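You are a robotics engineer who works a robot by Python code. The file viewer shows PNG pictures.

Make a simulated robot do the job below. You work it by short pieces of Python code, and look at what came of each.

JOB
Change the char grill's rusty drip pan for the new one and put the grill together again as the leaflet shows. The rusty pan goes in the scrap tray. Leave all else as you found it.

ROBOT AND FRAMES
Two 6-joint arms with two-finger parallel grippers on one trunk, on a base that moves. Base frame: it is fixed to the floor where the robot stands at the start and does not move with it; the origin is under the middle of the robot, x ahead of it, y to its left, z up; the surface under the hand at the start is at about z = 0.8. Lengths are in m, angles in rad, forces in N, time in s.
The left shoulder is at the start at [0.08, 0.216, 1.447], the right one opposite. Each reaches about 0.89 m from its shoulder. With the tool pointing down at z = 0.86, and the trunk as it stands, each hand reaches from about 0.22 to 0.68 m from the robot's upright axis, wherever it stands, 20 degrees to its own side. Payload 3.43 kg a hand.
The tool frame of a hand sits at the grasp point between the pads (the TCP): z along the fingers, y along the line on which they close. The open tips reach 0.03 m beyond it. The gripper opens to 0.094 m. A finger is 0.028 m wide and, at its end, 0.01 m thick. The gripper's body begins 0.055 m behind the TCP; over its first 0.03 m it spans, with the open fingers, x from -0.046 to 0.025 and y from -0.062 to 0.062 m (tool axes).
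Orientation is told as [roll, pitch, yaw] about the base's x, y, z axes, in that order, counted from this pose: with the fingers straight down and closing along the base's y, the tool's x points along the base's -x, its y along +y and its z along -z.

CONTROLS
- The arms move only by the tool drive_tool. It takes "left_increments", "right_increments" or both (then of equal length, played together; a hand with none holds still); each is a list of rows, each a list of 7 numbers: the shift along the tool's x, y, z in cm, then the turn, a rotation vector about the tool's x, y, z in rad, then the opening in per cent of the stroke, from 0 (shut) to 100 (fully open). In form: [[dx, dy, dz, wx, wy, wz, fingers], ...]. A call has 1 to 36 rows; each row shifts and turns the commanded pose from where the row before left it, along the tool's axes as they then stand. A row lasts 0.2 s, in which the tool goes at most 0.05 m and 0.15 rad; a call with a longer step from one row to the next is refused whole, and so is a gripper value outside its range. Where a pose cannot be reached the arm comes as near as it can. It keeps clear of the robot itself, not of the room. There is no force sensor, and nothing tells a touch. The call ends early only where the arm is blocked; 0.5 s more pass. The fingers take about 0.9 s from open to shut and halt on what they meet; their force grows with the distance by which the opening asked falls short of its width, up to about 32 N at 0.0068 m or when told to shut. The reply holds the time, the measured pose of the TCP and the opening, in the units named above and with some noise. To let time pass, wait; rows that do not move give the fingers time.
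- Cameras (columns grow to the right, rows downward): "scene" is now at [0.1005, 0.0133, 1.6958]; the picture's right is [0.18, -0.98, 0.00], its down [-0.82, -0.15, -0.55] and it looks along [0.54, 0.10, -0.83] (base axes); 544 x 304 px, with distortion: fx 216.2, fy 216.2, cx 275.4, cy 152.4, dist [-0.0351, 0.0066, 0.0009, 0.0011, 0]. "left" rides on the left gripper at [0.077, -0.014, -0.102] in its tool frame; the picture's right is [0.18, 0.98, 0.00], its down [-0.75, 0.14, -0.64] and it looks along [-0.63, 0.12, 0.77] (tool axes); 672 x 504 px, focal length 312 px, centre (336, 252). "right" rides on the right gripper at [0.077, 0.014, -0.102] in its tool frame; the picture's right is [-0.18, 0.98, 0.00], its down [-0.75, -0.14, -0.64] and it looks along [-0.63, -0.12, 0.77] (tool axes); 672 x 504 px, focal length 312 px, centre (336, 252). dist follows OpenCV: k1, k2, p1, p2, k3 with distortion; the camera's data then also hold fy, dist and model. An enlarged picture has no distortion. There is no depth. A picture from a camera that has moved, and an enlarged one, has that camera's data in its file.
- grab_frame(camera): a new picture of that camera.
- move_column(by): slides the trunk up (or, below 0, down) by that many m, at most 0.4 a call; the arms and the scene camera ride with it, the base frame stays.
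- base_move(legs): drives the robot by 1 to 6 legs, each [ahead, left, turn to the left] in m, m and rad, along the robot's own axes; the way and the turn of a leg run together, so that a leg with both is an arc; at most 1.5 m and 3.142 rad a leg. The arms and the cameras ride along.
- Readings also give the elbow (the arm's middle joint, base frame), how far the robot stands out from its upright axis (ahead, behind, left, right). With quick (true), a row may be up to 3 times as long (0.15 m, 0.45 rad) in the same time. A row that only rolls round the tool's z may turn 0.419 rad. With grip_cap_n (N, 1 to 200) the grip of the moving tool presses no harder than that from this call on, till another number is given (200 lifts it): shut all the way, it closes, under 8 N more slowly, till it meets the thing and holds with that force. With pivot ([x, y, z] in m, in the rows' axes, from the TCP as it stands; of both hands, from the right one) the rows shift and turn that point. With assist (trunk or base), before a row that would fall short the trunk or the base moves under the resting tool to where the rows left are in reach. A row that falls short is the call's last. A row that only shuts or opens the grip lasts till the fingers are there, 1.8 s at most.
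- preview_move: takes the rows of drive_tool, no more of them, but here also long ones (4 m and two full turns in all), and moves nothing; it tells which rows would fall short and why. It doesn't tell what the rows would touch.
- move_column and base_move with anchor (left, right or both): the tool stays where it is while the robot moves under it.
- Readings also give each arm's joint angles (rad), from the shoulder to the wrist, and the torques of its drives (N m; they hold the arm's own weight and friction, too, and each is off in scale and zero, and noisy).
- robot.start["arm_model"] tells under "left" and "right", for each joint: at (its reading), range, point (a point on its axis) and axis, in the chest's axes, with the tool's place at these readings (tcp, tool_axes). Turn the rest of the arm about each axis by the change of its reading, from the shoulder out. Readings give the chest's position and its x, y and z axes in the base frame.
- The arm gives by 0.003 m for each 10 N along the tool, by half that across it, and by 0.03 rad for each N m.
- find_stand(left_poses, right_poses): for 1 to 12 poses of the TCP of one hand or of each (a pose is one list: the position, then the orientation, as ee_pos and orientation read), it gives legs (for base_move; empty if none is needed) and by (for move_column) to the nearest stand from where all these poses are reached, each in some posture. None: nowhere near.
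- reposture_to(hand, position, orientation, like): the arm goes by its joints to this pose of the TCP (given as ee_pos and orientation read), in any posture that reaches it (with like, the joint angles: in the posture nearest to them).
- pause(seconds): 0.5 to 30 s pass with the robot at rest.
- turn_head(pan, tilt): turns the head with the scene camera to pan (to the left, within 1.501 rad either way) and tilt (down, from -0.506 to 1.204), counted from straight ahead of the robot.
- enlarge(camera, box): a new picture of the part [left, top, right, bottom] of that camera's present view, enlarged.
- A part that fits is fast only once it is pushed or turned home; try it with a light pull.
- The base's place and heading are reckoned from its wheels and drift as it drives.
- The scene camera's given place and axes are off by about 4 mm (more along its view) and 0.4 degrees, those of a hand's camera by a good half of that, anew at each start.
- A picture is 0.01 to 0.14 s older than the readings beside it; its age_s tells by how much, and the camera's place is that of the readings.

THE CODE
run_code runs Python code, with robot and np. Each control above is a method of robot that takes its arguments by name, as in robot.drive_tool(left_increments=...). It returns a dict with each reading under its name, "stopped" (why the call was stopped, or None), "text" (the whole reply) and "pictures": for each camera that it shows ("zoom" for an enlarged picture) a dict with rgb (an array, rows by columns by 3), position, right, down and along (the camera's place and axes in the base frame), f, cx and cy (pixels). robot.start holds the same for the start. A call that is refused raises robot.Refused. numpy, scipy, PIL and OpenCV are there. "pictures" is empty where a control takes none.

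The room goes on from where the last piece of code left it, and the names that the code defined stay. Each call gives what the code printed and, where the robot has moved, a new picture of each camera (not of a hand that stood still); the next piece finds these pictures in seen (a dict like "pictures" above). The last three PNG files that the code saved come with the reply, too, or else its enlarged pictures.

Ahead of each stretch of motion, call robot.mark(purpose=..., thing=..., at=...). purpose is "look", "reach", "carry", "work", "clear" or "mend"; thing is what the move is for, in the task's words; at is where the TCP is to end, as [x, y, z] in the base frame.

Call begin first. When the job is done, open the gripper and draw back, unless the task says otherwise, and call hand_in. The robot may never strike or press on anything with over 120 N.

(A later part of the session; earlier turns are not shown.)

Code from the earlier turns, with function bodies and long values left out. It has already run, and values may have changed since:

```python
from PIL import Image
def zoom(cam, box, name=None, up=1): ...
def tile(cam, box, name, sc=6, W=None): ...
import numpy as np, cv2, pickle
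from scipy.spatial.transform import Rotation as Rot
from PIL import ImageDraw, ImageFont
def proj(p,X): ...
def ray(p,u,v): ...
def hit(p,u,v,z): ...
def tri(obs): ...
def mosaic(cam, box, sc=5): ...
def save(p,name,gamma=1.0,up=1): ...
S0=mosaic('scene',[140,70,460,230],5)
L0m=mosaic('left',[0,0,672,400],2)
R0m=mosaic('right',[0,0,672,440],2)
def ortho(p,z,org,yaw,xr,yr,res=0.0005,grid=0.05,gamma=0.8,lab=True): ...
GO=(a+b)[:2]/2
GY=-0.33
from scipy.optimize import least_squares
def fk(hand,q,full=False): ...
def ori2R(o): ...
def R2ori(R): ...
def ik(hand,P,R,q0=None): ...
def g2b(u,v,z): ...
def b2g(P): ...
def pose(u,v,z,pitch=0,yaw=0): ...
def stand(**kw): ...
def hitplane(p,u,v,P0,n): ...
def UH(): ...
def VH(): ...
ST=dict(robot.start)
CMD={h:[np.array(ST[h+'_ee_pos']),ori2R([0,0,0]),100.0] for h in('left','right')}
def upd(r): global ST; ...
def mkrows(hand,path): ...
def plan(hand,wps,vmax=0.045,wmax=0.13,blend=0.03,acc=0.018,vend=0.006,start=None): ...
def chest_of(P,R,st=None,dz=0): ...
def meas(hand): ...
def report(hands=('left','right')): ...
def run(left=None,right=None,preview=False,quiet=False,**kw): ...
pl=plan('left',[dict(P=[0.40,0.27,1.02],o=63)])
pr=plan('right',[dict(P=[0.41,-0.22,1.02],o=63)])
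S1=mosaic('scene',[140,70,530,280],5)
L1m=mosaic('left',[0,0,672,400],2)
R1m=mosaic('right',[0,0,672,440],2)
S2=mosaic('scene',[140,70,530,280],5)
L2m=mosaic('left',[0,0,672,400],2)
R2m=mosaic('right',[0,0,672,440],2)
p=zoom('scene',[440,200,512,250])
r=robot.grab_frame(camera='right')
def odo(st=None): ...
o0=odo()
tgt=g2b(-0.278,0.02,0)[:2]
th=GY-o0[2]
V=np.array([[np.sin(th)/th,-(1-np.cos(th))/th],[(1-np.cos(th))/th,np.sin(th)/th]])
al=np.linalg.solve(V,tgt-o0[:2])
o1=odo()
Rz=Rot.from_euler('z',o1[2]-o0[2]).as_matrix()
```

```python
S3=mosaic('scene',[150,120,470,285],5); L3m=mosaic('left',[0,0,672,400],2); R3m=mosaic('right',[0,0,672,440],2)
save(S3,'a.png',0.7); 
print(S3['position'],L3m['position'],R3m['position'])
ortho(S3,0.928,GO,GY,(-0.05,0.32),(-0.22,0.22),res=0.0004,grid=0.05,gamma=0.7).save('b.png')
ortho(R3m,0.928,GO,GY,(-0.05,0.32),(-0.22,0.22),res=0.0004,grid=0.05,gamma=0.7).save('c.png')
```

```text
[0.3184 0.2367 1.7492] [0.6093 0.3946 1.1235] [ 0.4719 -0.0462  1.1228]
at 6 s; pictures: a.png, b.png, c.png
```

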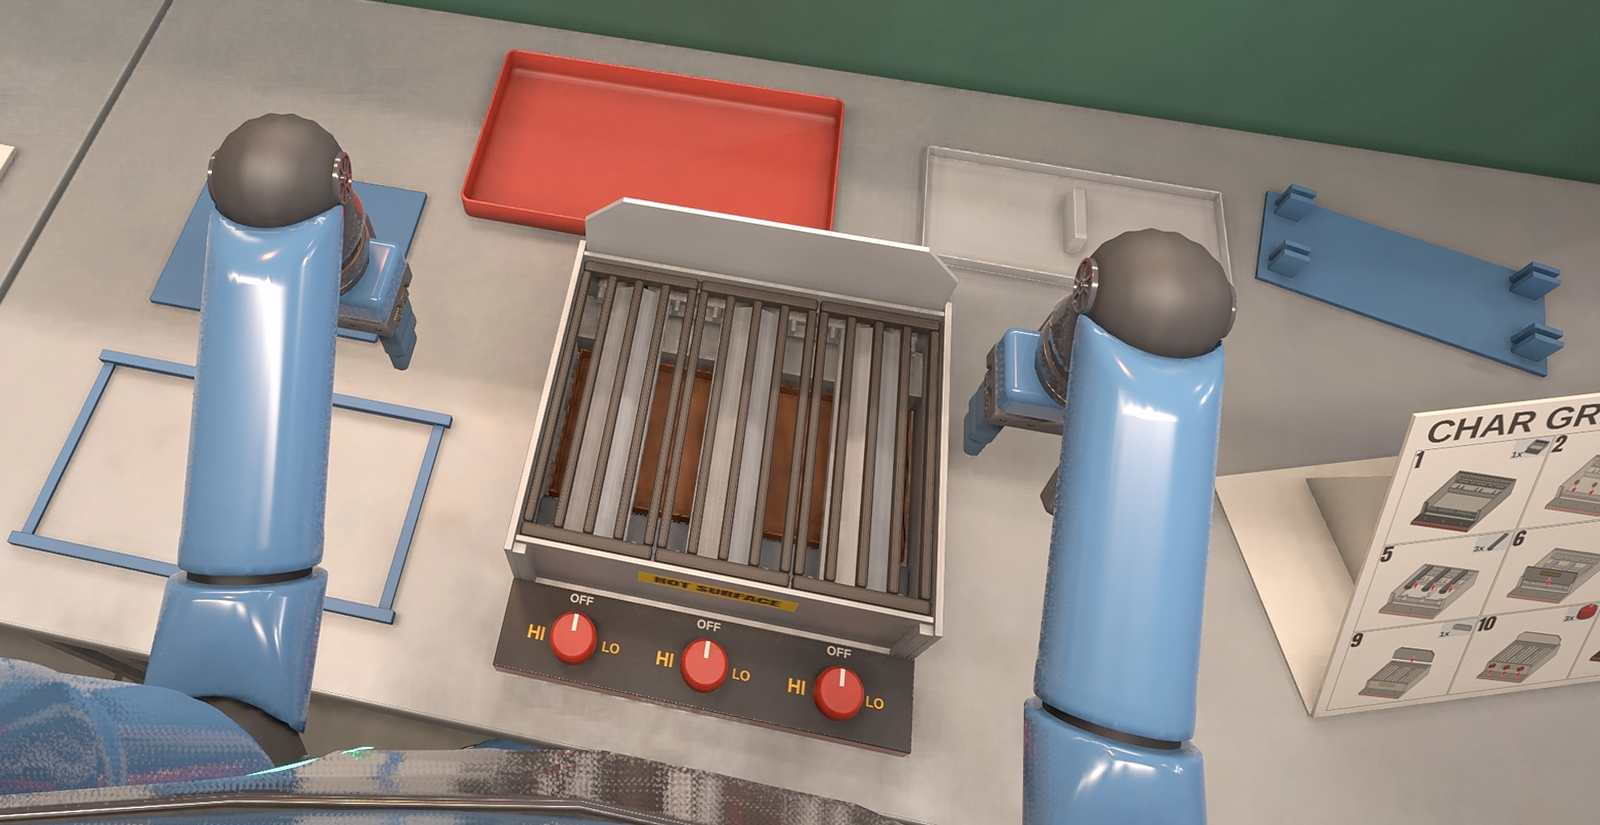

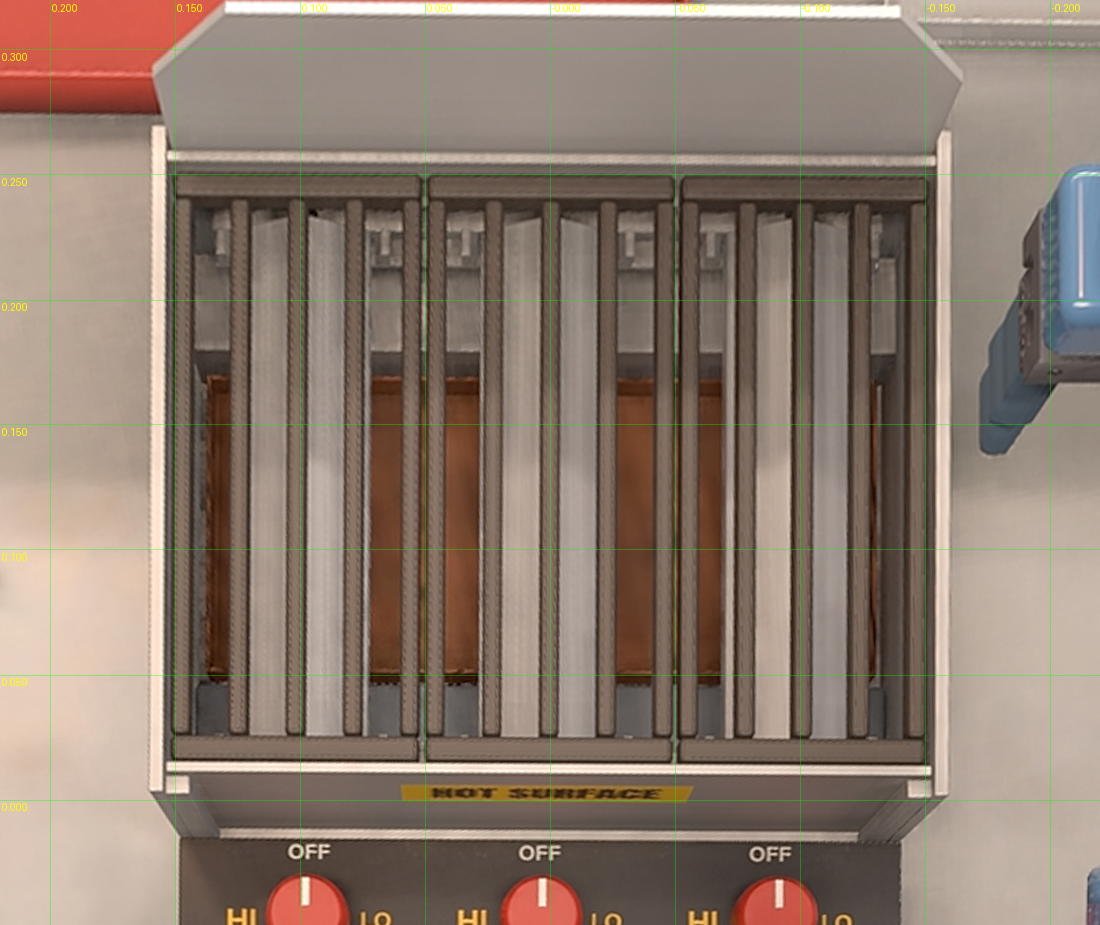

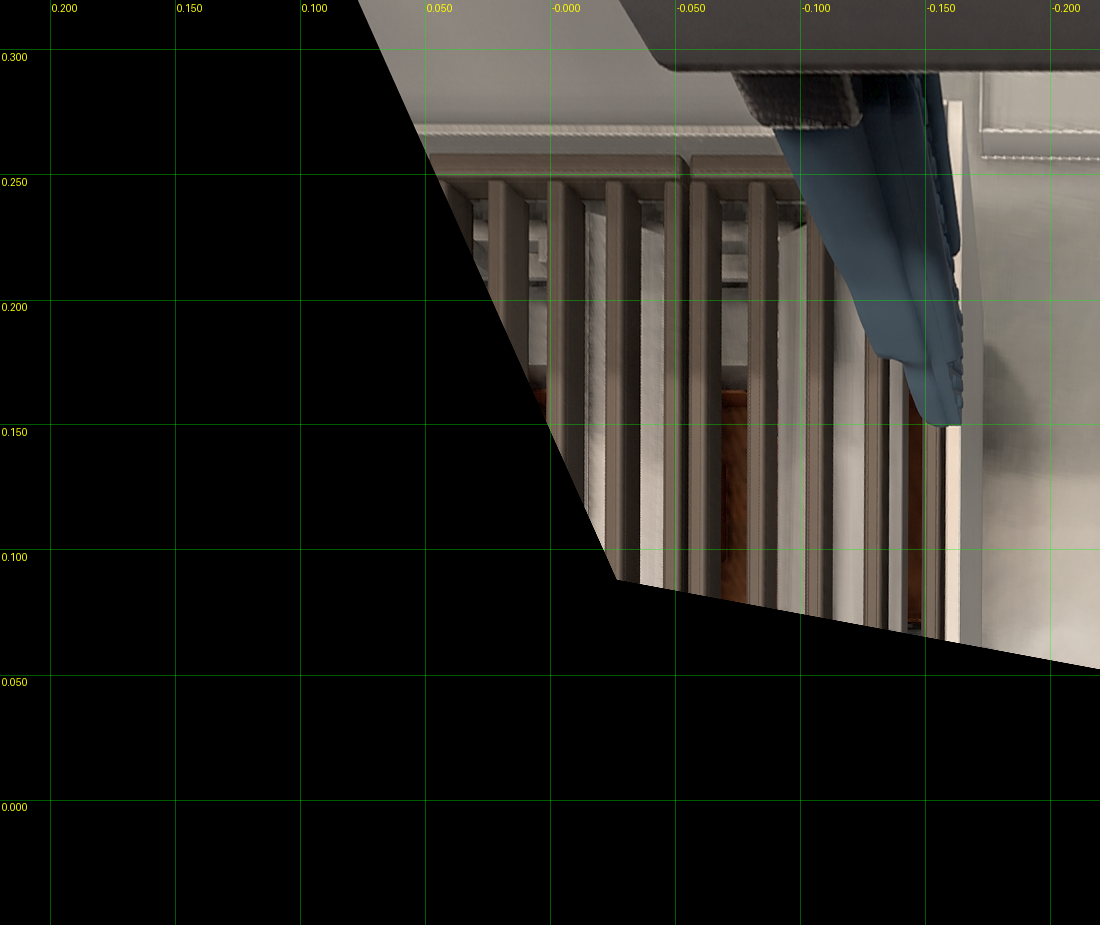

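```python
ortho(S2,0.806,GO,GY,(-0.15,0.6),(-0.85,0.7),res=0.001,grid=0.1).save('a.png')
ortho(S3,0.806,GO,GY,(-0.15,0.6),(-0.85,0.7),res=0.001,grid=0.1).save('b.png')
ims=[ortho(p,0.846,GO,GY,(-0.09,0.03),(-0.2,0.2),res=0.0003,grid=0.05) for p in (S3,L2m,S0)]
Image.fromarray(np.vstack([np.array(i) for i in ims])).save('c.png')
```

```text
at 6 s; pictures: a.png, b.png, c.png
```

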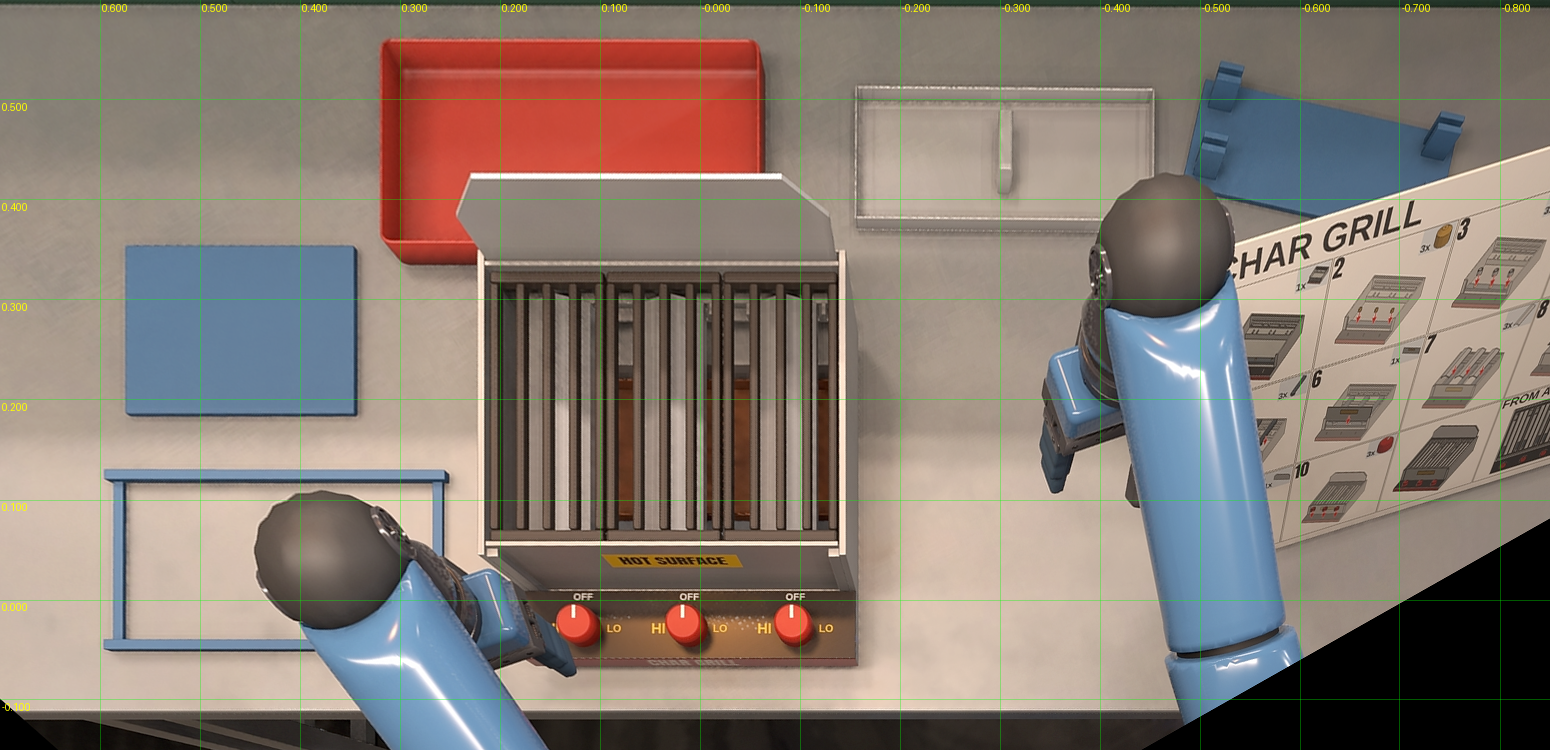

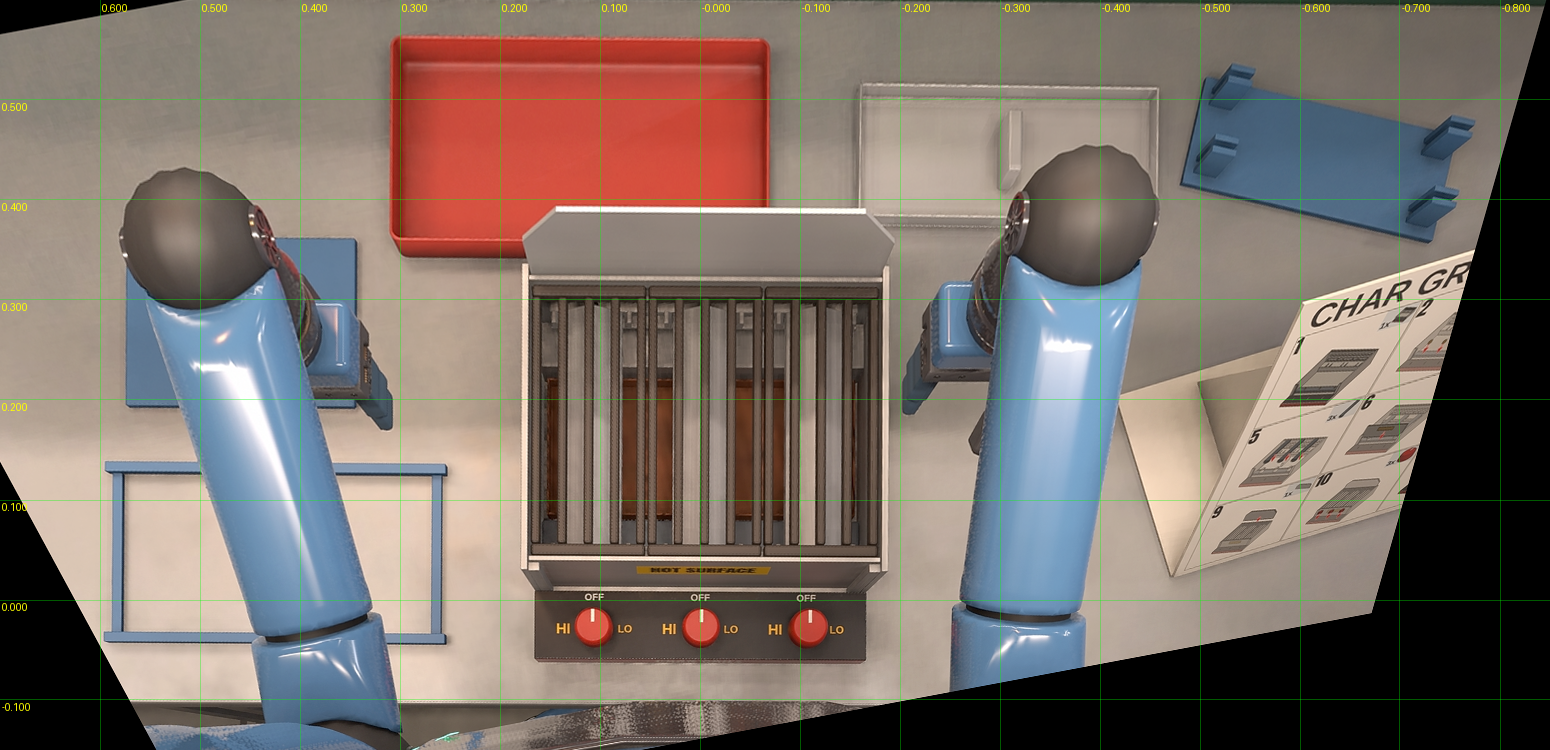

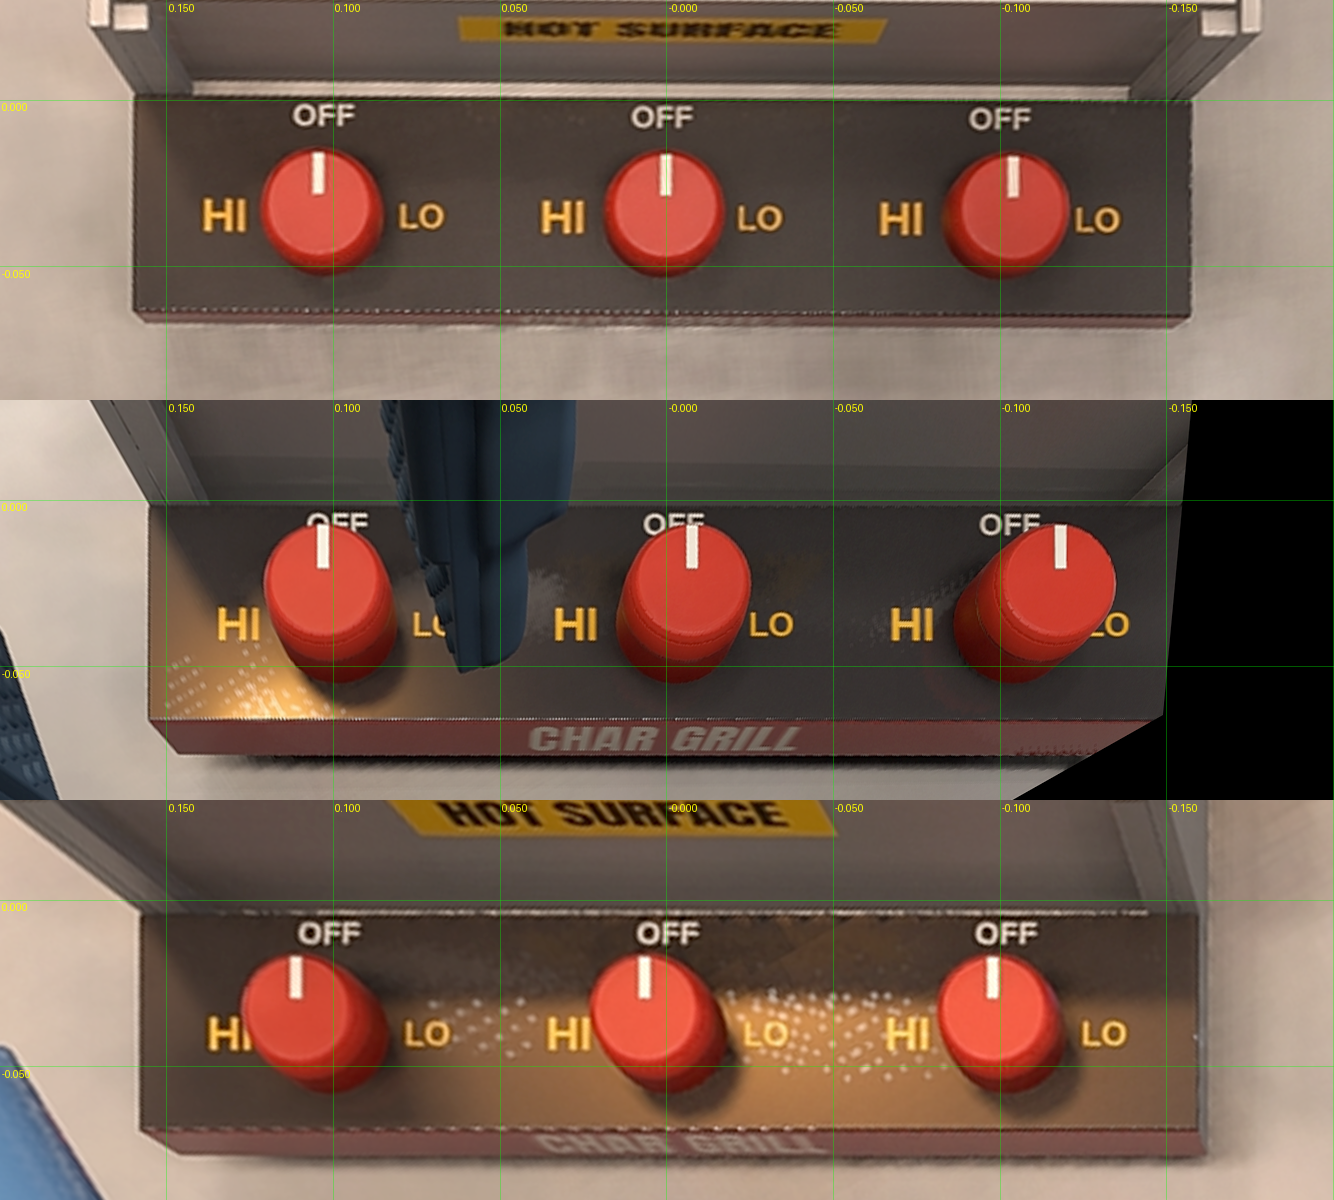

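```python
VIEWS={'S0':S0,'S1':S1,'S2':S2,'S3':S3,'L0':L0m,'L1':L1m,'L2':L2m,'L3':L3m,'R0':R0m,'R1':R1m,'R2':R2m,'R3':R3m}
FE={'F1':(-0.046,0.596,0.808),'F2':(0.133,0.596,0.808),'F3':(0.132,0.254,0.808),'F4':(-0.046,0.254,0.808),
'M1':(0.19,0.575,0.804),'M2':(0.357,0.575,0.804),'M3':(0.357,0.346,0.804),'M4':(0.19,0.346,0.804),
'T1':(0.415,-0.482,0.805),'T2':(0.36,-0.732,0.805),'B1':(0.205,-0.42,0.802),'P1':(0.381,-0.157,0.814),'P2':(0.381,-0.455,0.814),'P3':(0.508,-0.157,0.814),
'WFL':(0.001,0.157,0.928),'WRR':(0.268,-0.158,0.928),'WRL':(0.268,0.158,0.928),
'G1':(0.258,0.124,1.018),'G2':(0.258,-0.124,1.018),
'HI1':(-0.036,0.132,0.846),'HI2':(-0.036,0.03,0.846),'HI3':(-0.036,-0.072,0.846),'LO2':(-0.036,-0.03,0.846),'OFF1':(-0.007,0.102,0.846),'OFF3':(-0.007,-0.102,0.846),
'C1':(-0.066,0.158,0.846),'JF1':(0.022,0.051,0.926),'JR1':(0.245,0.051,0.926),'JR2':(0.245,-0.051,0.926)}
def patch(p,g,half=0.02,res=0.0003):
    n=int(half/res); a=np.arange(n,-n-1,-1)*res
    U,V=np.meshgrid(g[0]+a,g[1]+a,indexing='ij'); c,s=np.cos(GY),np.sin(GY)
    X=np.stack([GO[0]+c*U-s*V,GO[1]+s*U+c*V,np.full_like(U,g[2])],-1)
    uv=proj(p,X).astype(np.float32)
    return cv2.remap(p['rgb'],uv[...,0],uv[...,1],cv2.INTER_CUBIC)
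def inview(p,X,m=5):
    if (X-p['position'])@p['along']<0.02: return False
    u,v=proj(p,X); h,w=p['rgb'].shape[:2]; return m<u<w-m and m<v<h-m
def montage(feats,views,name,half=0.02,res=0.0003,gam=0.7):
    rows=[]
    for f in feats:
        row=[]
        for vn in views:
            a=patch(VIEWS[vn],FE[f],half,res) if inview(VIEWS[vn],g2b(*FE[f])) else np.zeros((2*int(half/res)+1,)*2+(3,),np.uint8)
            im=Image.fromarray((255*(a/255.)**gam).astype(np.uint8)); d=ImageDraw.Draw(im); c=im.width//2
            d.text((2,2),f+' '+vn,fill=(255,255,0)); d.line([(c-3,c),(c+3,c)],fill=(0,255,0)); d.line([(c,c-3),(c,c+3)],fill=(0,255,0))
            row.append(np.pad(np.array(im),((0,1),(0,1),(0,0))))
        rows.append(np.hstack(row))
    Image.fromarray(np.vstack(rows)).save(name)
ks=list(FE)
montage(ks[:10],list(VIEWS),'a.png');montage(ks[10:19],list(VIEWS),'b.png');montage(ks[19:],list(VIEWS),'c.png')
```

```text
at 6 s; pictures: a.png, b.png, c.png
```

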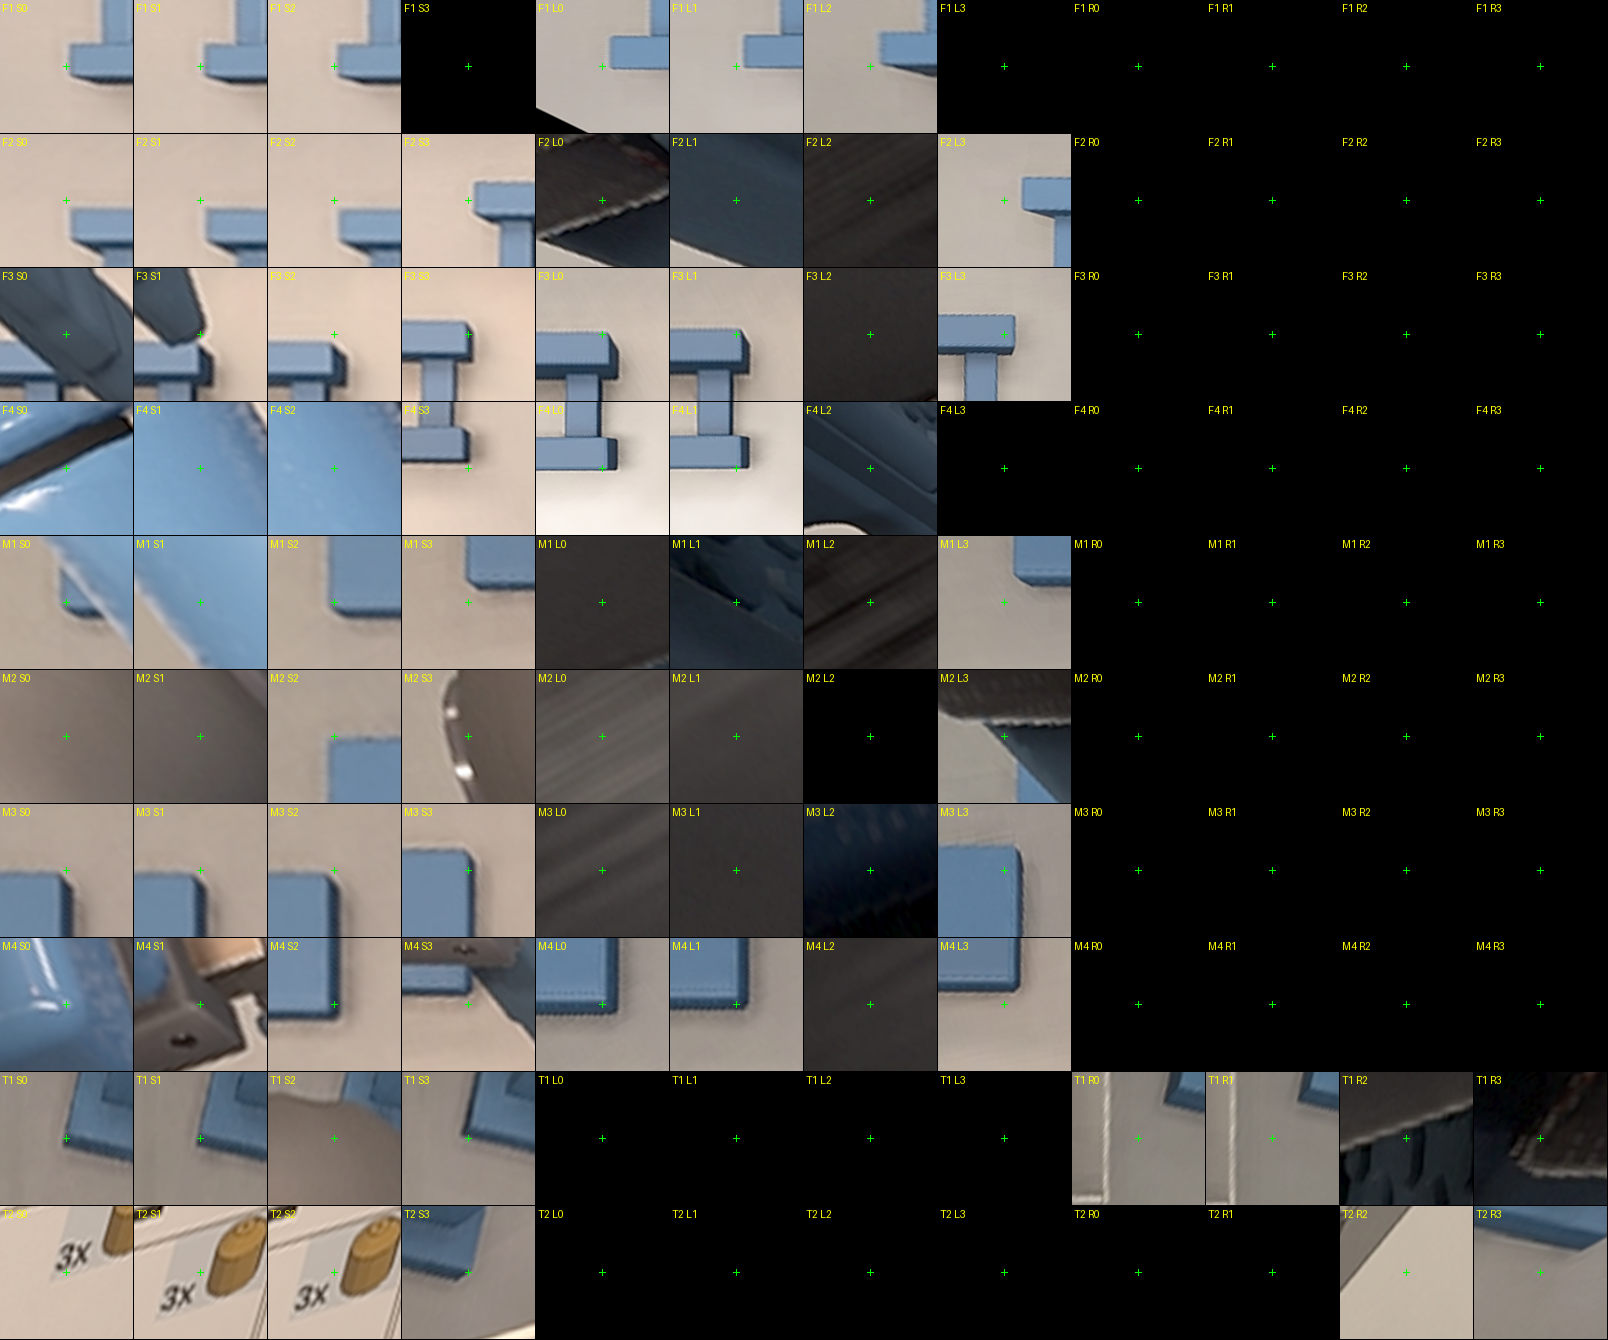

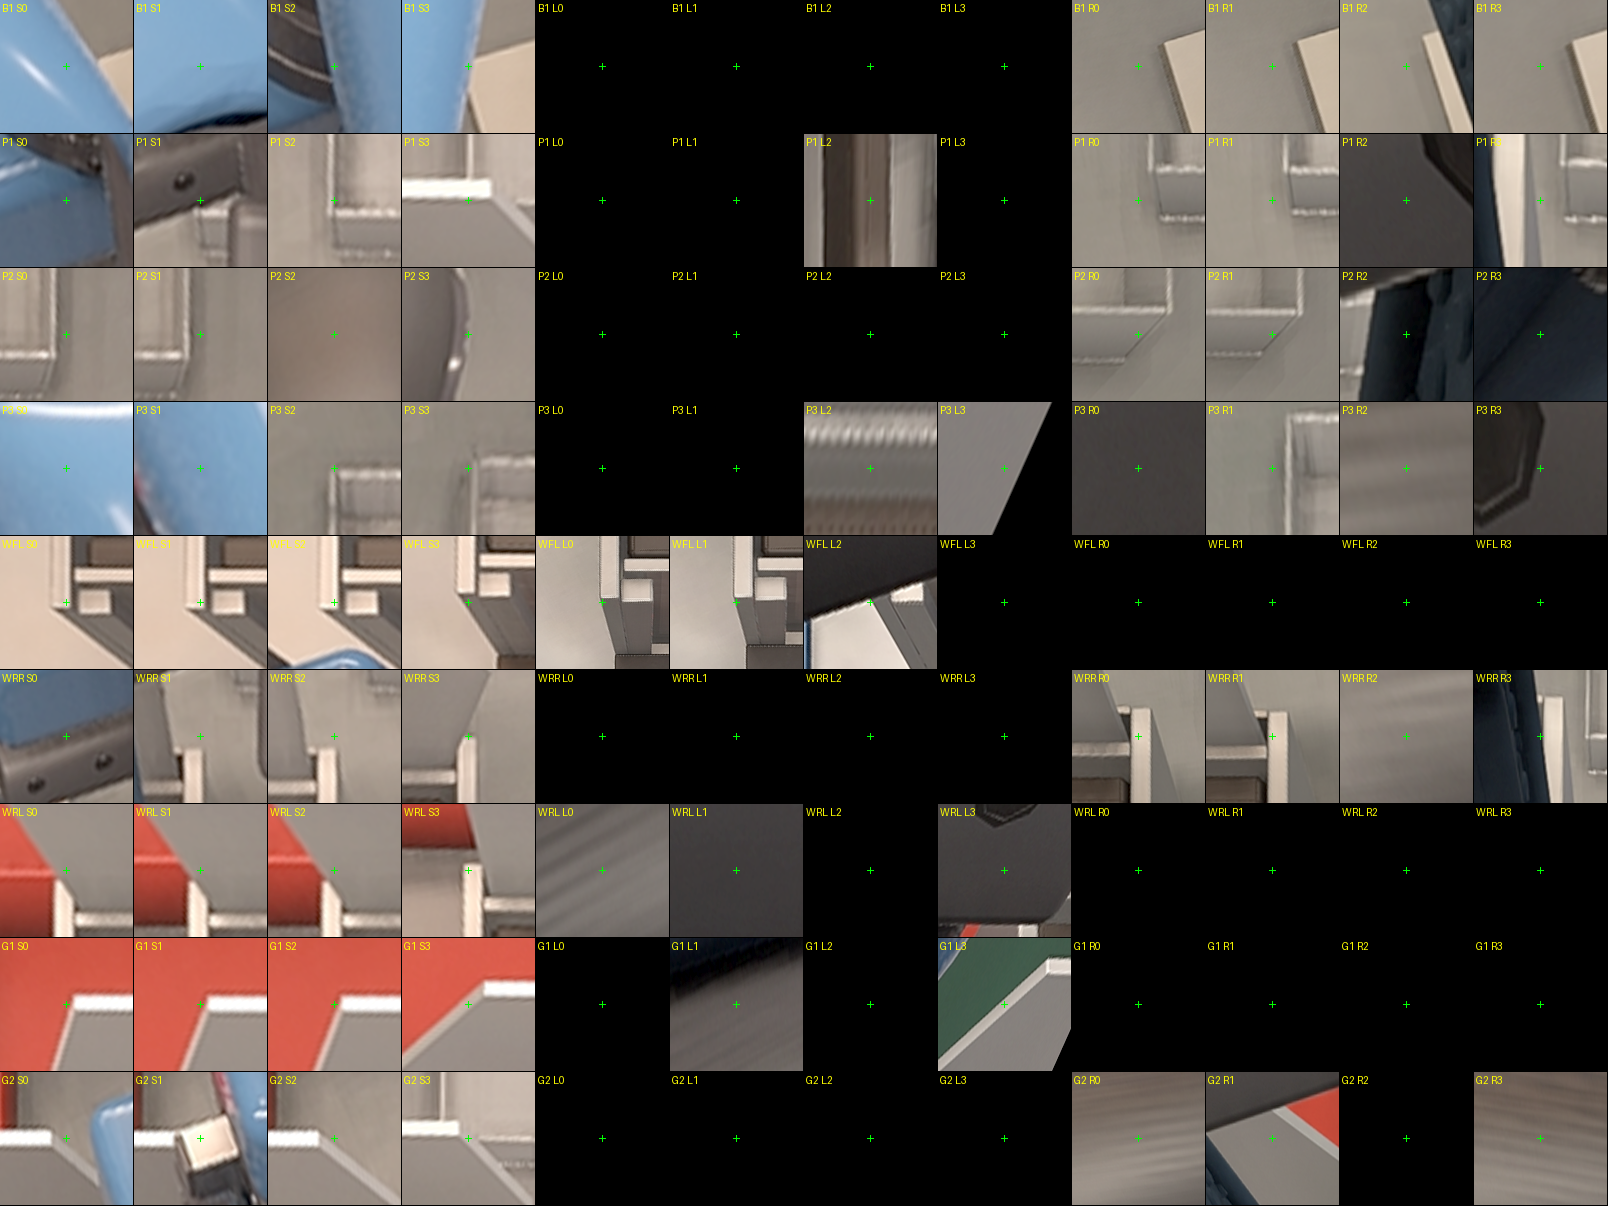

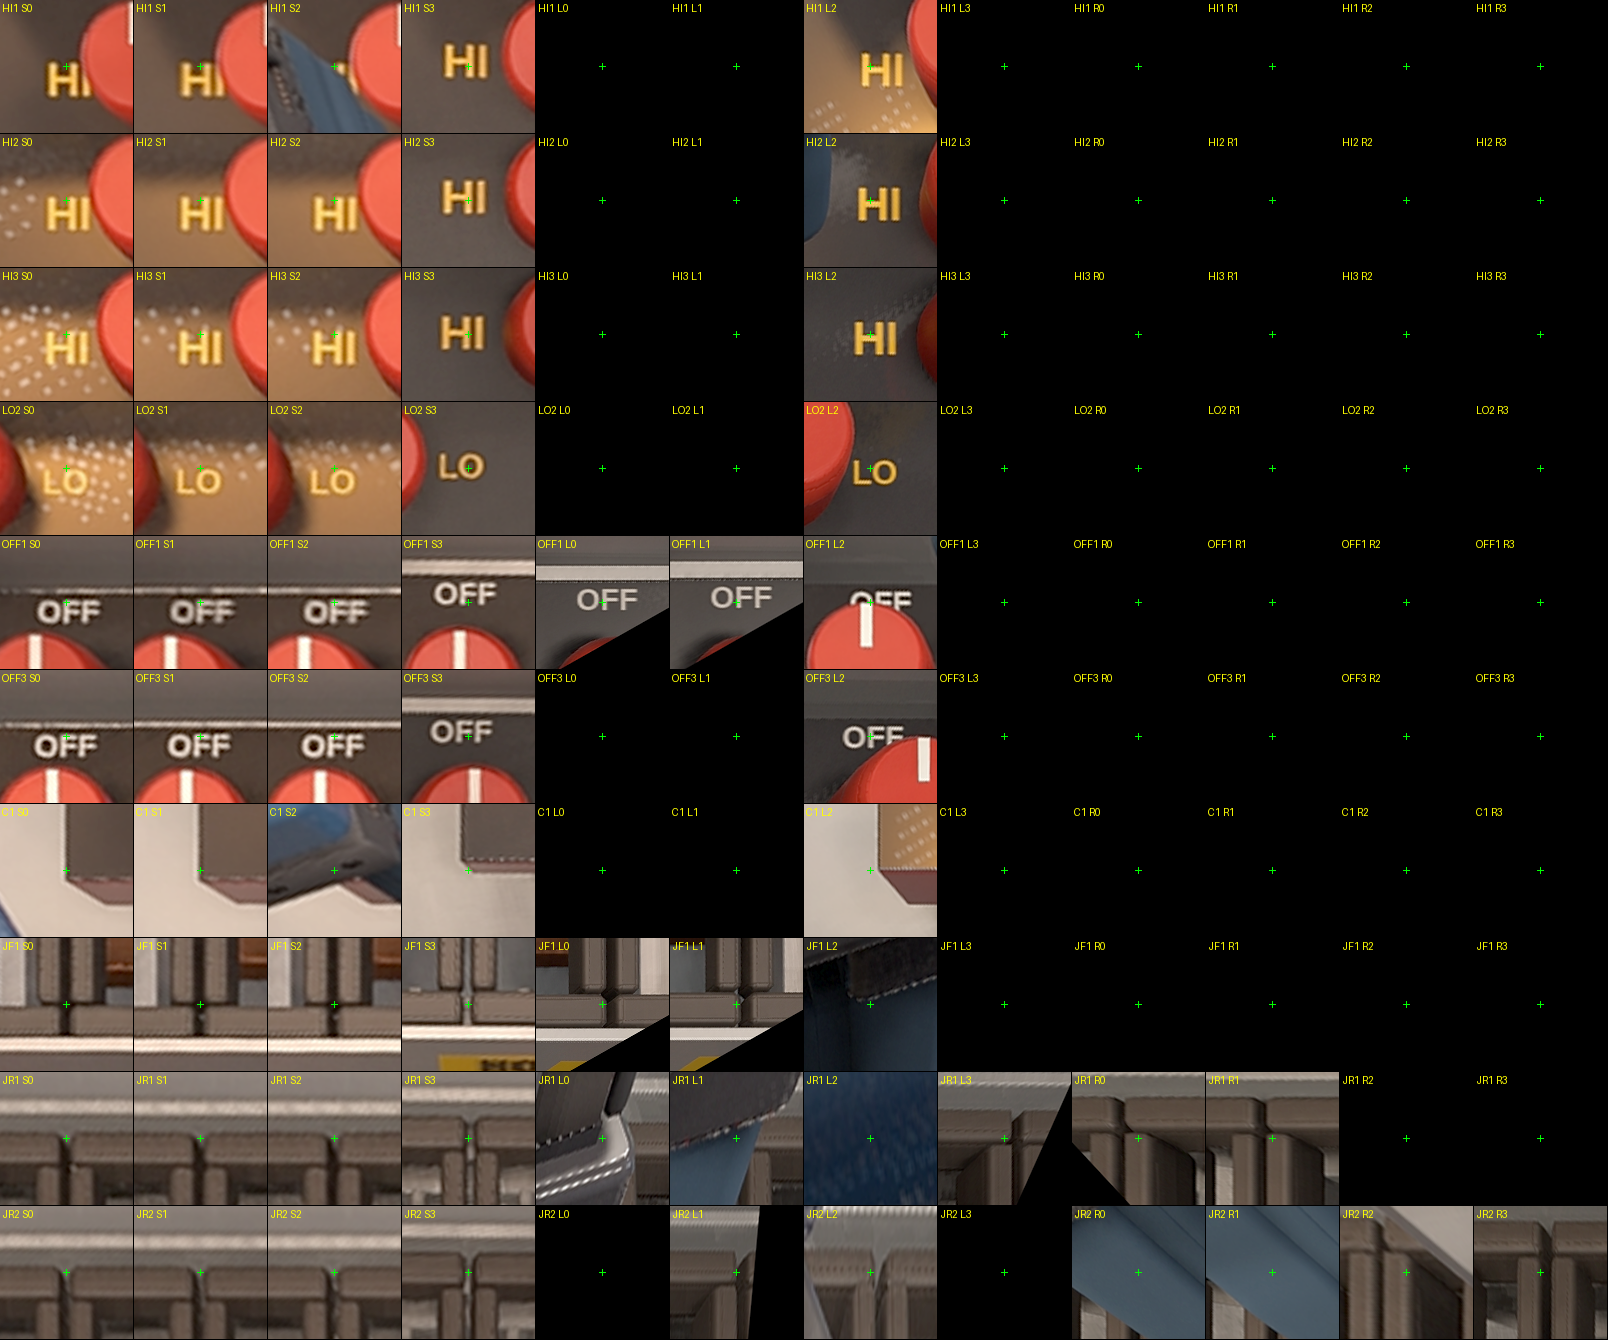

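```python
def crops(lst,name,half=25,sc=6,ncol=4,gam=0.5):
    tiles=[]
    for p,(x,y) in lst:
        M=np.array([[sc,0,-sc*(x-half)],[0,sc,-sc*(y-half)]],float)
        a=cv2.warpAffine(p['rgb'],M,(2*half*sc,2*half*sc),flags=cv2.INTER_CUBIC)
        im=Image.fromarray((255*(a/255.)**gam).astype(np.uint8)); d=ImageDraw.Draw(im); c=half*sc
        d.line([(c-4,c),(c+4,c)],fill=(255,0,0)); d.line([(c,c-4),(c,c+4)],fill=(255,0,0)); d.text((2,2),'%.1f,%.1f'%(x,y),fill=(255,255,0))
        tiles.append(np.array(im))
    while len(tiles)%ncol: tiles.append(tiles[0]*0)
    Image.fromarray(np.vstack([np.hstack(tiles[i:i+ncol]) for i in range(0,len(tiles),ncol)])).save(name)
crops([(L0m,(474,303)),(L0m,(885,377)),(L3m,(553,317)),(L3m,(815,365)),(R0m,(450,393)),(R0m,(872,320)),(R3m,(521,381)),(R3m,(792,334)),
       (L0m,(845,466)),(L3m,(781,457)),(R0m,(493,484)),(R3m,(556,472))],'a.png',half=30,sc=6)
for i in range(3):
    p=robot.grab_frame(camera='left')['pictures']['left']; print(p['position'],p['along'],p['f'])
p=robot.grab_frame(camera='right')['pictures']['right'];print(p['f'])
```

```text
[0.6093 0.3946 1.1235] [ 0.6368 -0.0922 -0.7655] 312.1
[0.6093 0.3946 1.1235] [ 0.6368 -0.0922 -0.7655] 312.1
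[0.6093 0.3946 1.1235] [ 0.6368 -0.0922 -0.7655] 312.1
312.1
at 6 s; pictures: a.png
```

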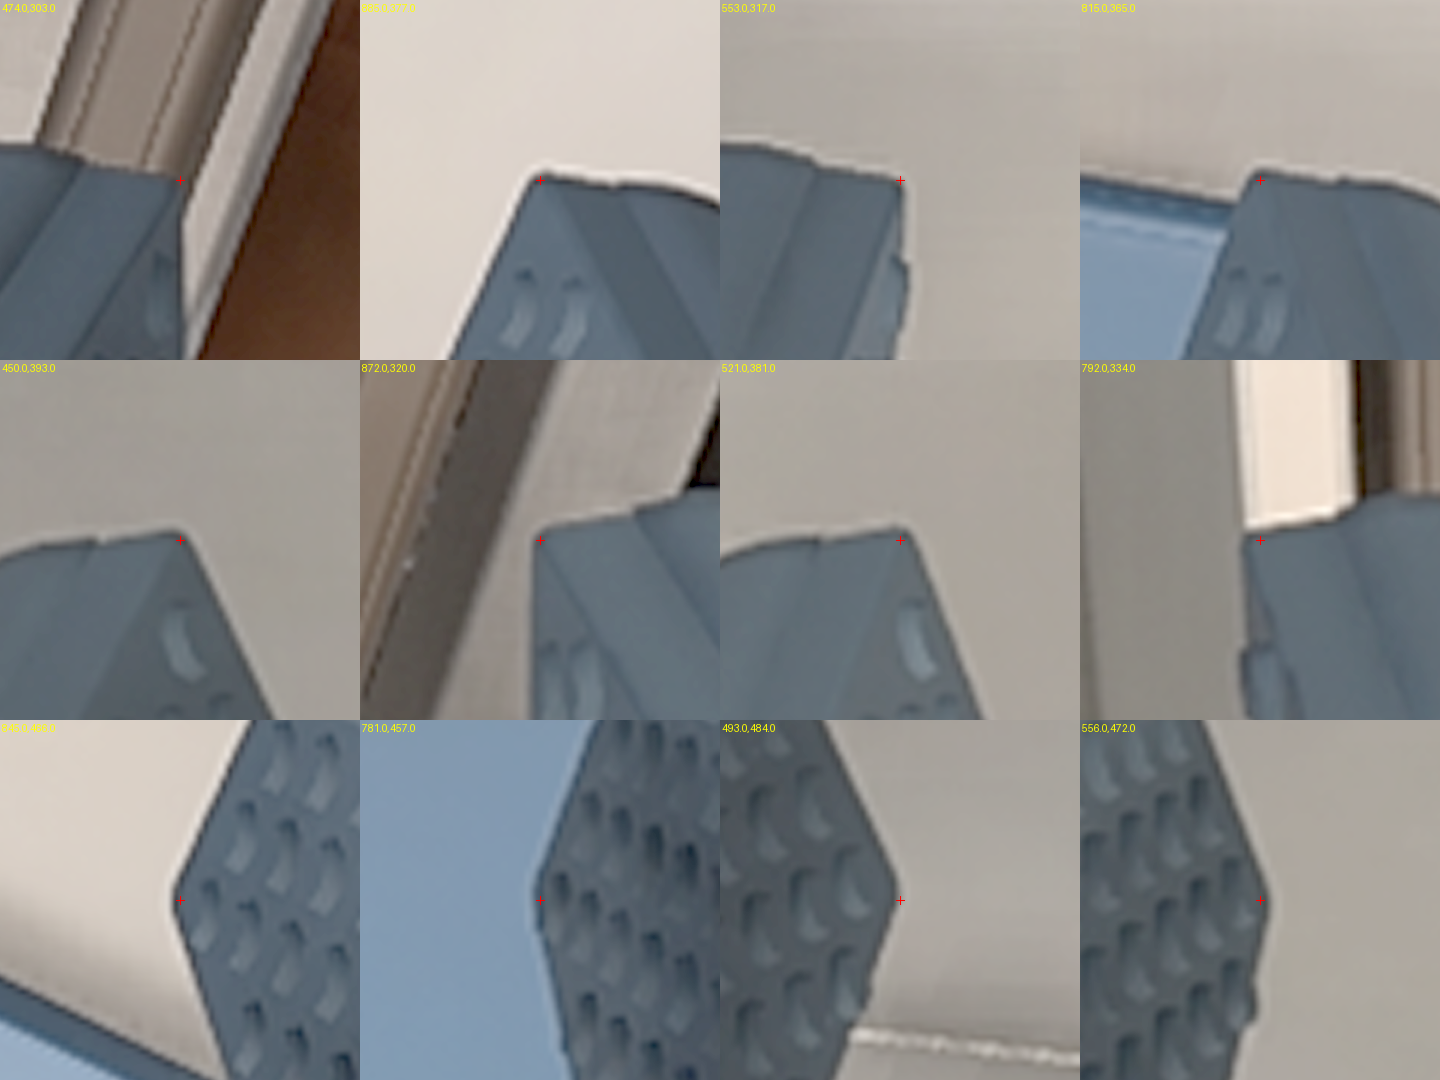

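```python
VN=list(VIEWS)
OBS=[]  # (feature, view, u, v)
def addm(f,row,d,half=0.02,res=0.0003,views=VN):
    n=int(half/res); T=2*n+2
    for vn,(x,y) in d.items():
        dx=x-(views.index(vn)*T+n); dy=y-(row*T+n)
        assert abs(dx)<n and abs(dy)<n,(f,vn,dx,dy)
        g=FE[f]; X=g2b(g[0]-dy*res,g[1]-dx*res,g[2]); OBS.append((f,vn,*proj(VIEWS[vn],X)))
addm('F1',0,dict(S0=(70,73),S1=(205,74),S2=(339,73),L0=(610,68),L1=(744,67),L2=(880,64)))
addm('F2',1,dict(S0=(71,209),S1=(206,209),S2=(340,209),S3=(475,182),L3=(1022,178)))
addm('F3',2,dict(S2=(333,342),S3=(467,321),L0=(609,331),L1=(742,329),L3=(1014,315)))
addm('F4',3,dict(S3=(464,457),L0=(608,469),L1=(742,467)))
addm('M1',4,dict(S2=(329,607),S3=(466,580),L3=(1014,576)))
addm('M3',6,dict(S0=(60,872),S1=(195,873),S2=(329,873),S3=(468,849),L3=(1017,846)))
addm('M4',7,dict(S2=(329,1011),S3=(466,985),L0=(607,1001),L1=(740,998),L3=(1015,984)))
addm('T1',8,dict(S0=(67,1136),S1=(202,1138),S3=(470,1130),R0=(1175,1085),R1=(1308,1088)))
addm('B1',0,dict(R0=(1164,43),R1=(1298,42),R2=(1423,36),R3=(1573,42)))
addm('P1',1,dict(S2=(333,212),R0=(1155,169),R1=(1289,171),R3=(1561,165)))
addm('P2',2,dict(S0=(52,355),S1=(185,355),R0=(1169,310),R1=(1300,312)))
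addm('P3',3,dict(S2=(333,473),S3=(476,462),R1=(1292,419)))
addm('WFL',4,dict(S0=(95,602),S1=(229,602),S2=(363,602),S3=(495,585),L0=(637,589),L1=(771,588),L2=(907,592)))
addm('WRR',5,dict(S1=(193,750),S2=(327,750),S3=(468,736),R0=(1141,709),R1=(1278,712),R3=(1553,697)))
addm('G1',7,dict(S0=(74,1002),S1=(208,1003),S2=(341,1003),S3=(484,989),L3=(1048,965)))
addm('HI1',0,dict(S3=(466,62),L2=(882,70),S0=(69,80)))
addm('HI2',1,dict(S0=(68,214),S1=(202,214),S2=(335,214),S3=(464,198),L2=(879,204)))
addm('HI3',2,dict(S0=(67,348),S1=(200,348),S2=(334,348),S3=(463,333),L2=(876,339)))
addm('OFF1',4,dict(S0=(68,612),S1=(202,612),S2=(336,612),S3=(465,594),L0=(607,600),L1=(741,598)))
addm('OFF3',5,dict(S0=(65,746),S1=(199,746),S2=(333,746),S3=(461,731),L2=(873,737)))
addm('JR1',8,dict(S0=(66,1165),S1=(200,1165),S2=(334,1165),S3=(469,1151),L3=(1015,1146),R0=(1124,1132),R1=(1263,1133)))
addm('JR2',9,dict(S0=(63,1299),S1=(197,1299),S2=(331,1299),S3=(470,1287),R2=(1378,1258),R3=(1545,1257),L2=(877,1286)))
OLD=set(['S0','S1','S2','L0','L1','L2','R0','R1','R2'])
# hand cameras in the tool frame (mean of two readings)
def camtool(p,st,h):
    P=np.array(st[h+'_ee_pos']);R=ori2R(st[h+'_orientation']); q=dict(p)
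    q['position']=R.T@(p['position']-P)
    for k in('right','down','along'): q[k]=R.T@p[k]
    return q
CT={'L':camtool(L3m,ST,'left'),'R':camtool(R3m,ST,'right')}
for k,(p,h) in {'L':(L0m,'left'),'R':(R0m,'right')}.items():
    q=camtool(p,robot.start,h); print(q['position'],CT[k]['position'],q['along'],CT[k]['along'],q['right'],CT[k]['right'])
FOB=[('L',1,-1,0.094,474.5,302.5),('L',1,1,0.094,884.3,375.8),('L',1,-1,0.0591,553.4,317),('L',1,1,0.0591,814.2,363.5),('L',-1,1,0.094,843.5,465.5),('L',-1,1,0.0591,780,456),
     ('R',1,-1,0.094,450.5,391.2),('R',1,1,0.094,871,318.5),('R',1,-1,0.0591,521.7,378.8),('R',1,1,0.0591,789,332.5),('R',-1,-1,0.094,493,483.5),('R',-1,-1,0.0591,557.5,472)]
def corr(p,c,extra=None):
    A=np.stack([p['right'],p['down'],p['along']],1); U_,_,Vt=np.linalg.svd(A); A=U_@Vt
    q=dict(p); q['position']=p['position']+A@c[3:6]; B=A@Rot.from_rotvec(c[:3]).as_matrix()
    if extra is not None:
        Rx=Rot.from_rotvec(extra[:3]).as_matrix(); B=Rx@B; q['position']=q['position']+extra[3:6]
    q['right'],q['down'],q['along']=B.T; return q
def oldfix(p,o):
    Rz=Rot.from_euler('z',o[2]).as_matrix(); q=dict(p); C=np.array([0.6,0.1,0])
    q['position']=Rz@(p['position']-C)+C+[o[0],o[1],0]
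    for k in('right','down','along'): q[k]=Rz@p[k]
    return q
def BA(verbose=True):
    fs=sorted(set(o[0] for o in OBS)); vs=sorted(set(o[1] for o in OBS))
    def unpack(x):
        C={k:x[6*i:6*i+6] for i,k in enumerate('SLR')}; od=x[18:21]; ft=x[21:24]
        E={v:x[24+6*i:30+6*i] for i,v in enumerate(vs)}; n=24+6*len(vs)
        X={f:x[n+3*i:n+3*i+3] for i,f in enumerate(fs)}; return C,od,ft,E,X
    def cams(C,od,E):
        out={}
        for v in vs:
            q=corr(VIEWS[v],C[v[0]],E[v]); out[v]=oldfix(q,od) if v in OLD else q
        return out
    def res(x):
        C,od,ft,E,X=unpack(x); cm=cams(C,od,E); r=[]
        for f,v,a,b in OBS: r+=list((proj(cm[v],X[f])-[a,b])/0.8)
        for k,sx,sy,w,a,b in FOB: r+=list((proj(corr(CT[k],C[k]),np.array([sx*ft[0],sy*(w/2+ft[1]),ft[2]]))-[a,b])/0.8)
        r+=list(C['S']/[.005,.005,.005,.003,.003,.006])+list(C['L']/[.003,.003,.003,.002,.002,.003])+list(C['R']/[.003,.003,.003,.002,.002,.003])
        r+=list(od/[.01,.01,.01])+[(ft[0]-0.012)/0.004,ft[1]/0.001,(ft[2]-0.03)/0.0015]
        for v in vs: r+=list(E[v]/np.array([.0006]*3+[.0003]*3))
        return np.array(r)
    x0=np.r_[np.zeros(21),0.012,0,0.03,np.zeros(6*len(vs)),np.concatenate([g2b(*FE[f]) for f in fs])]
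    s=least_squares(res,x0,loss='soft_l1',f_scale=1.5,x_scale=0.001,max_nfev=25)
    C,od,ft,E,X=unpack(s.x); sd=np.sqrt(np.diag(np.linalg.inv(s.jac.T@s.jac)))
    if verbose:
        for i,k in enumerate('SLR'): print(k,np.round(C[k]*1000,1),'+-',np.round(sd[6*i:6*i+6]*1000,1))
        print('odo',od,'tip',ft,sd[21:24]); r=s.fun[:2*len(OBS)].reshape(-1,2)*0.8; print('rms px',np.sqrt((r**2).mean()),'finger',np.round(s.fun[2*len(OBS):2*len(OBS)+2*len(FOB)]*0.8,1))
        for o,e in zip(OBS,r):
            if np.hypot(*e)>1.6: print(' out',o[:2],np.round(e,1))
        for f in fs: print(f,b2g(X[f]))
    return C,od,ft,E,X,cams(C,od,E)
CAL,ODO,FT,EX,XF,CAMS=BA()
```

```text
[ 0.0765 -0.0141 -0.1029] [ 0.0751 -0.0147 -0.1017] [-0.6302  0.1184  0.7674] [-0.6316  0.1168  0.7665] [ 0.1831  0.9831 -0.0013] [0.1839 0.9829 0.0016]
[ 0.0756  0.0146 -0.101 ] [ 0.0766  0.0151 -0.1008] [-0.6305 -0.1206  0.7668] [-0.6314 -0.1197  0.7661] [-0.1875  0.9822  0.0003] [-0.1854  0.9827  0.0008]
S [ 1.   3.7 -2.8  1.2 -2.7 -4.5] +- [1.7 1.4 1.1 1.4 1.7 1.5]
L [-3.7 -2.1 -2.2  0.2  0.6 -1.7] +- [2.  1.6 1.1 0.3 0.8 1.2]
R [ 3.4 -0.6  0.2  1.5 -1.3  2.6] +- [2.3 1.9 1.1 0.3 0.8 1.2]
odo [ 0.0015 -0.0023 -0.006 ] tip [0.0136 0.0009 0.0302] [0.0001 0.0002 0.0012]
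rms px 0.32638985785867586 finger [-0.3  0.3  0.  -0.2  0.3 -0.1  0.1 -0.3 -0.2  0.3  0.2 -0.2 -0.2  0.3 -0.1 -0.2  0.1  0.3  0.   0.   0.1 -1.   0.1  0.6]
 out ('P1', 'R3') [-1.6 -0. ]
 out ('JR2', 'R2') [-1.   1.6]
B1 [ 0.2097 -0.4256  0.8031]
F1 [-0.0398  0.5883  0.8123]
F2 [0.1403 0.5901 0.8096]
F3 [0.139  0.2505 0.8083]
F4 [-0.0414  0.2501  0.8126]
G1 [0.2636 0.1154 1.024 ]
HI1 [-0.0326  0.1281  0.8463]
HI2 [-0.033   0.0261  0.8459]
HI3 [-0.0334 -0.0761  0.8455]
JR1 [0.2449 0.0461 0.9281]
JR2 [ 0.2432 -0.0559  0.9294]
M1 [0.1987 0.572  0.8054]
M3 [0.366  0.342  0.8062]
M4 [0.1972 0.3425 0.8058]
OFF1 [-0.002   0.0987  0.8446]
OFF3 [-0.0029 -0.1059  0.8452]
P1 [ 0.389  -0.1637  0.8119]
P2 [ 0.3799 -0.4591  0.8184]
P3 [ 0.5164 -0.1655  0.8151]
T1 [ 0.426  -0.4927  0.8037]
WFL [0.0087 0.1452 0.9291]
WRR [ 0.2698 -0.1623  0.9331]
at 6 s; pictures: none, as the robot has not moved
```

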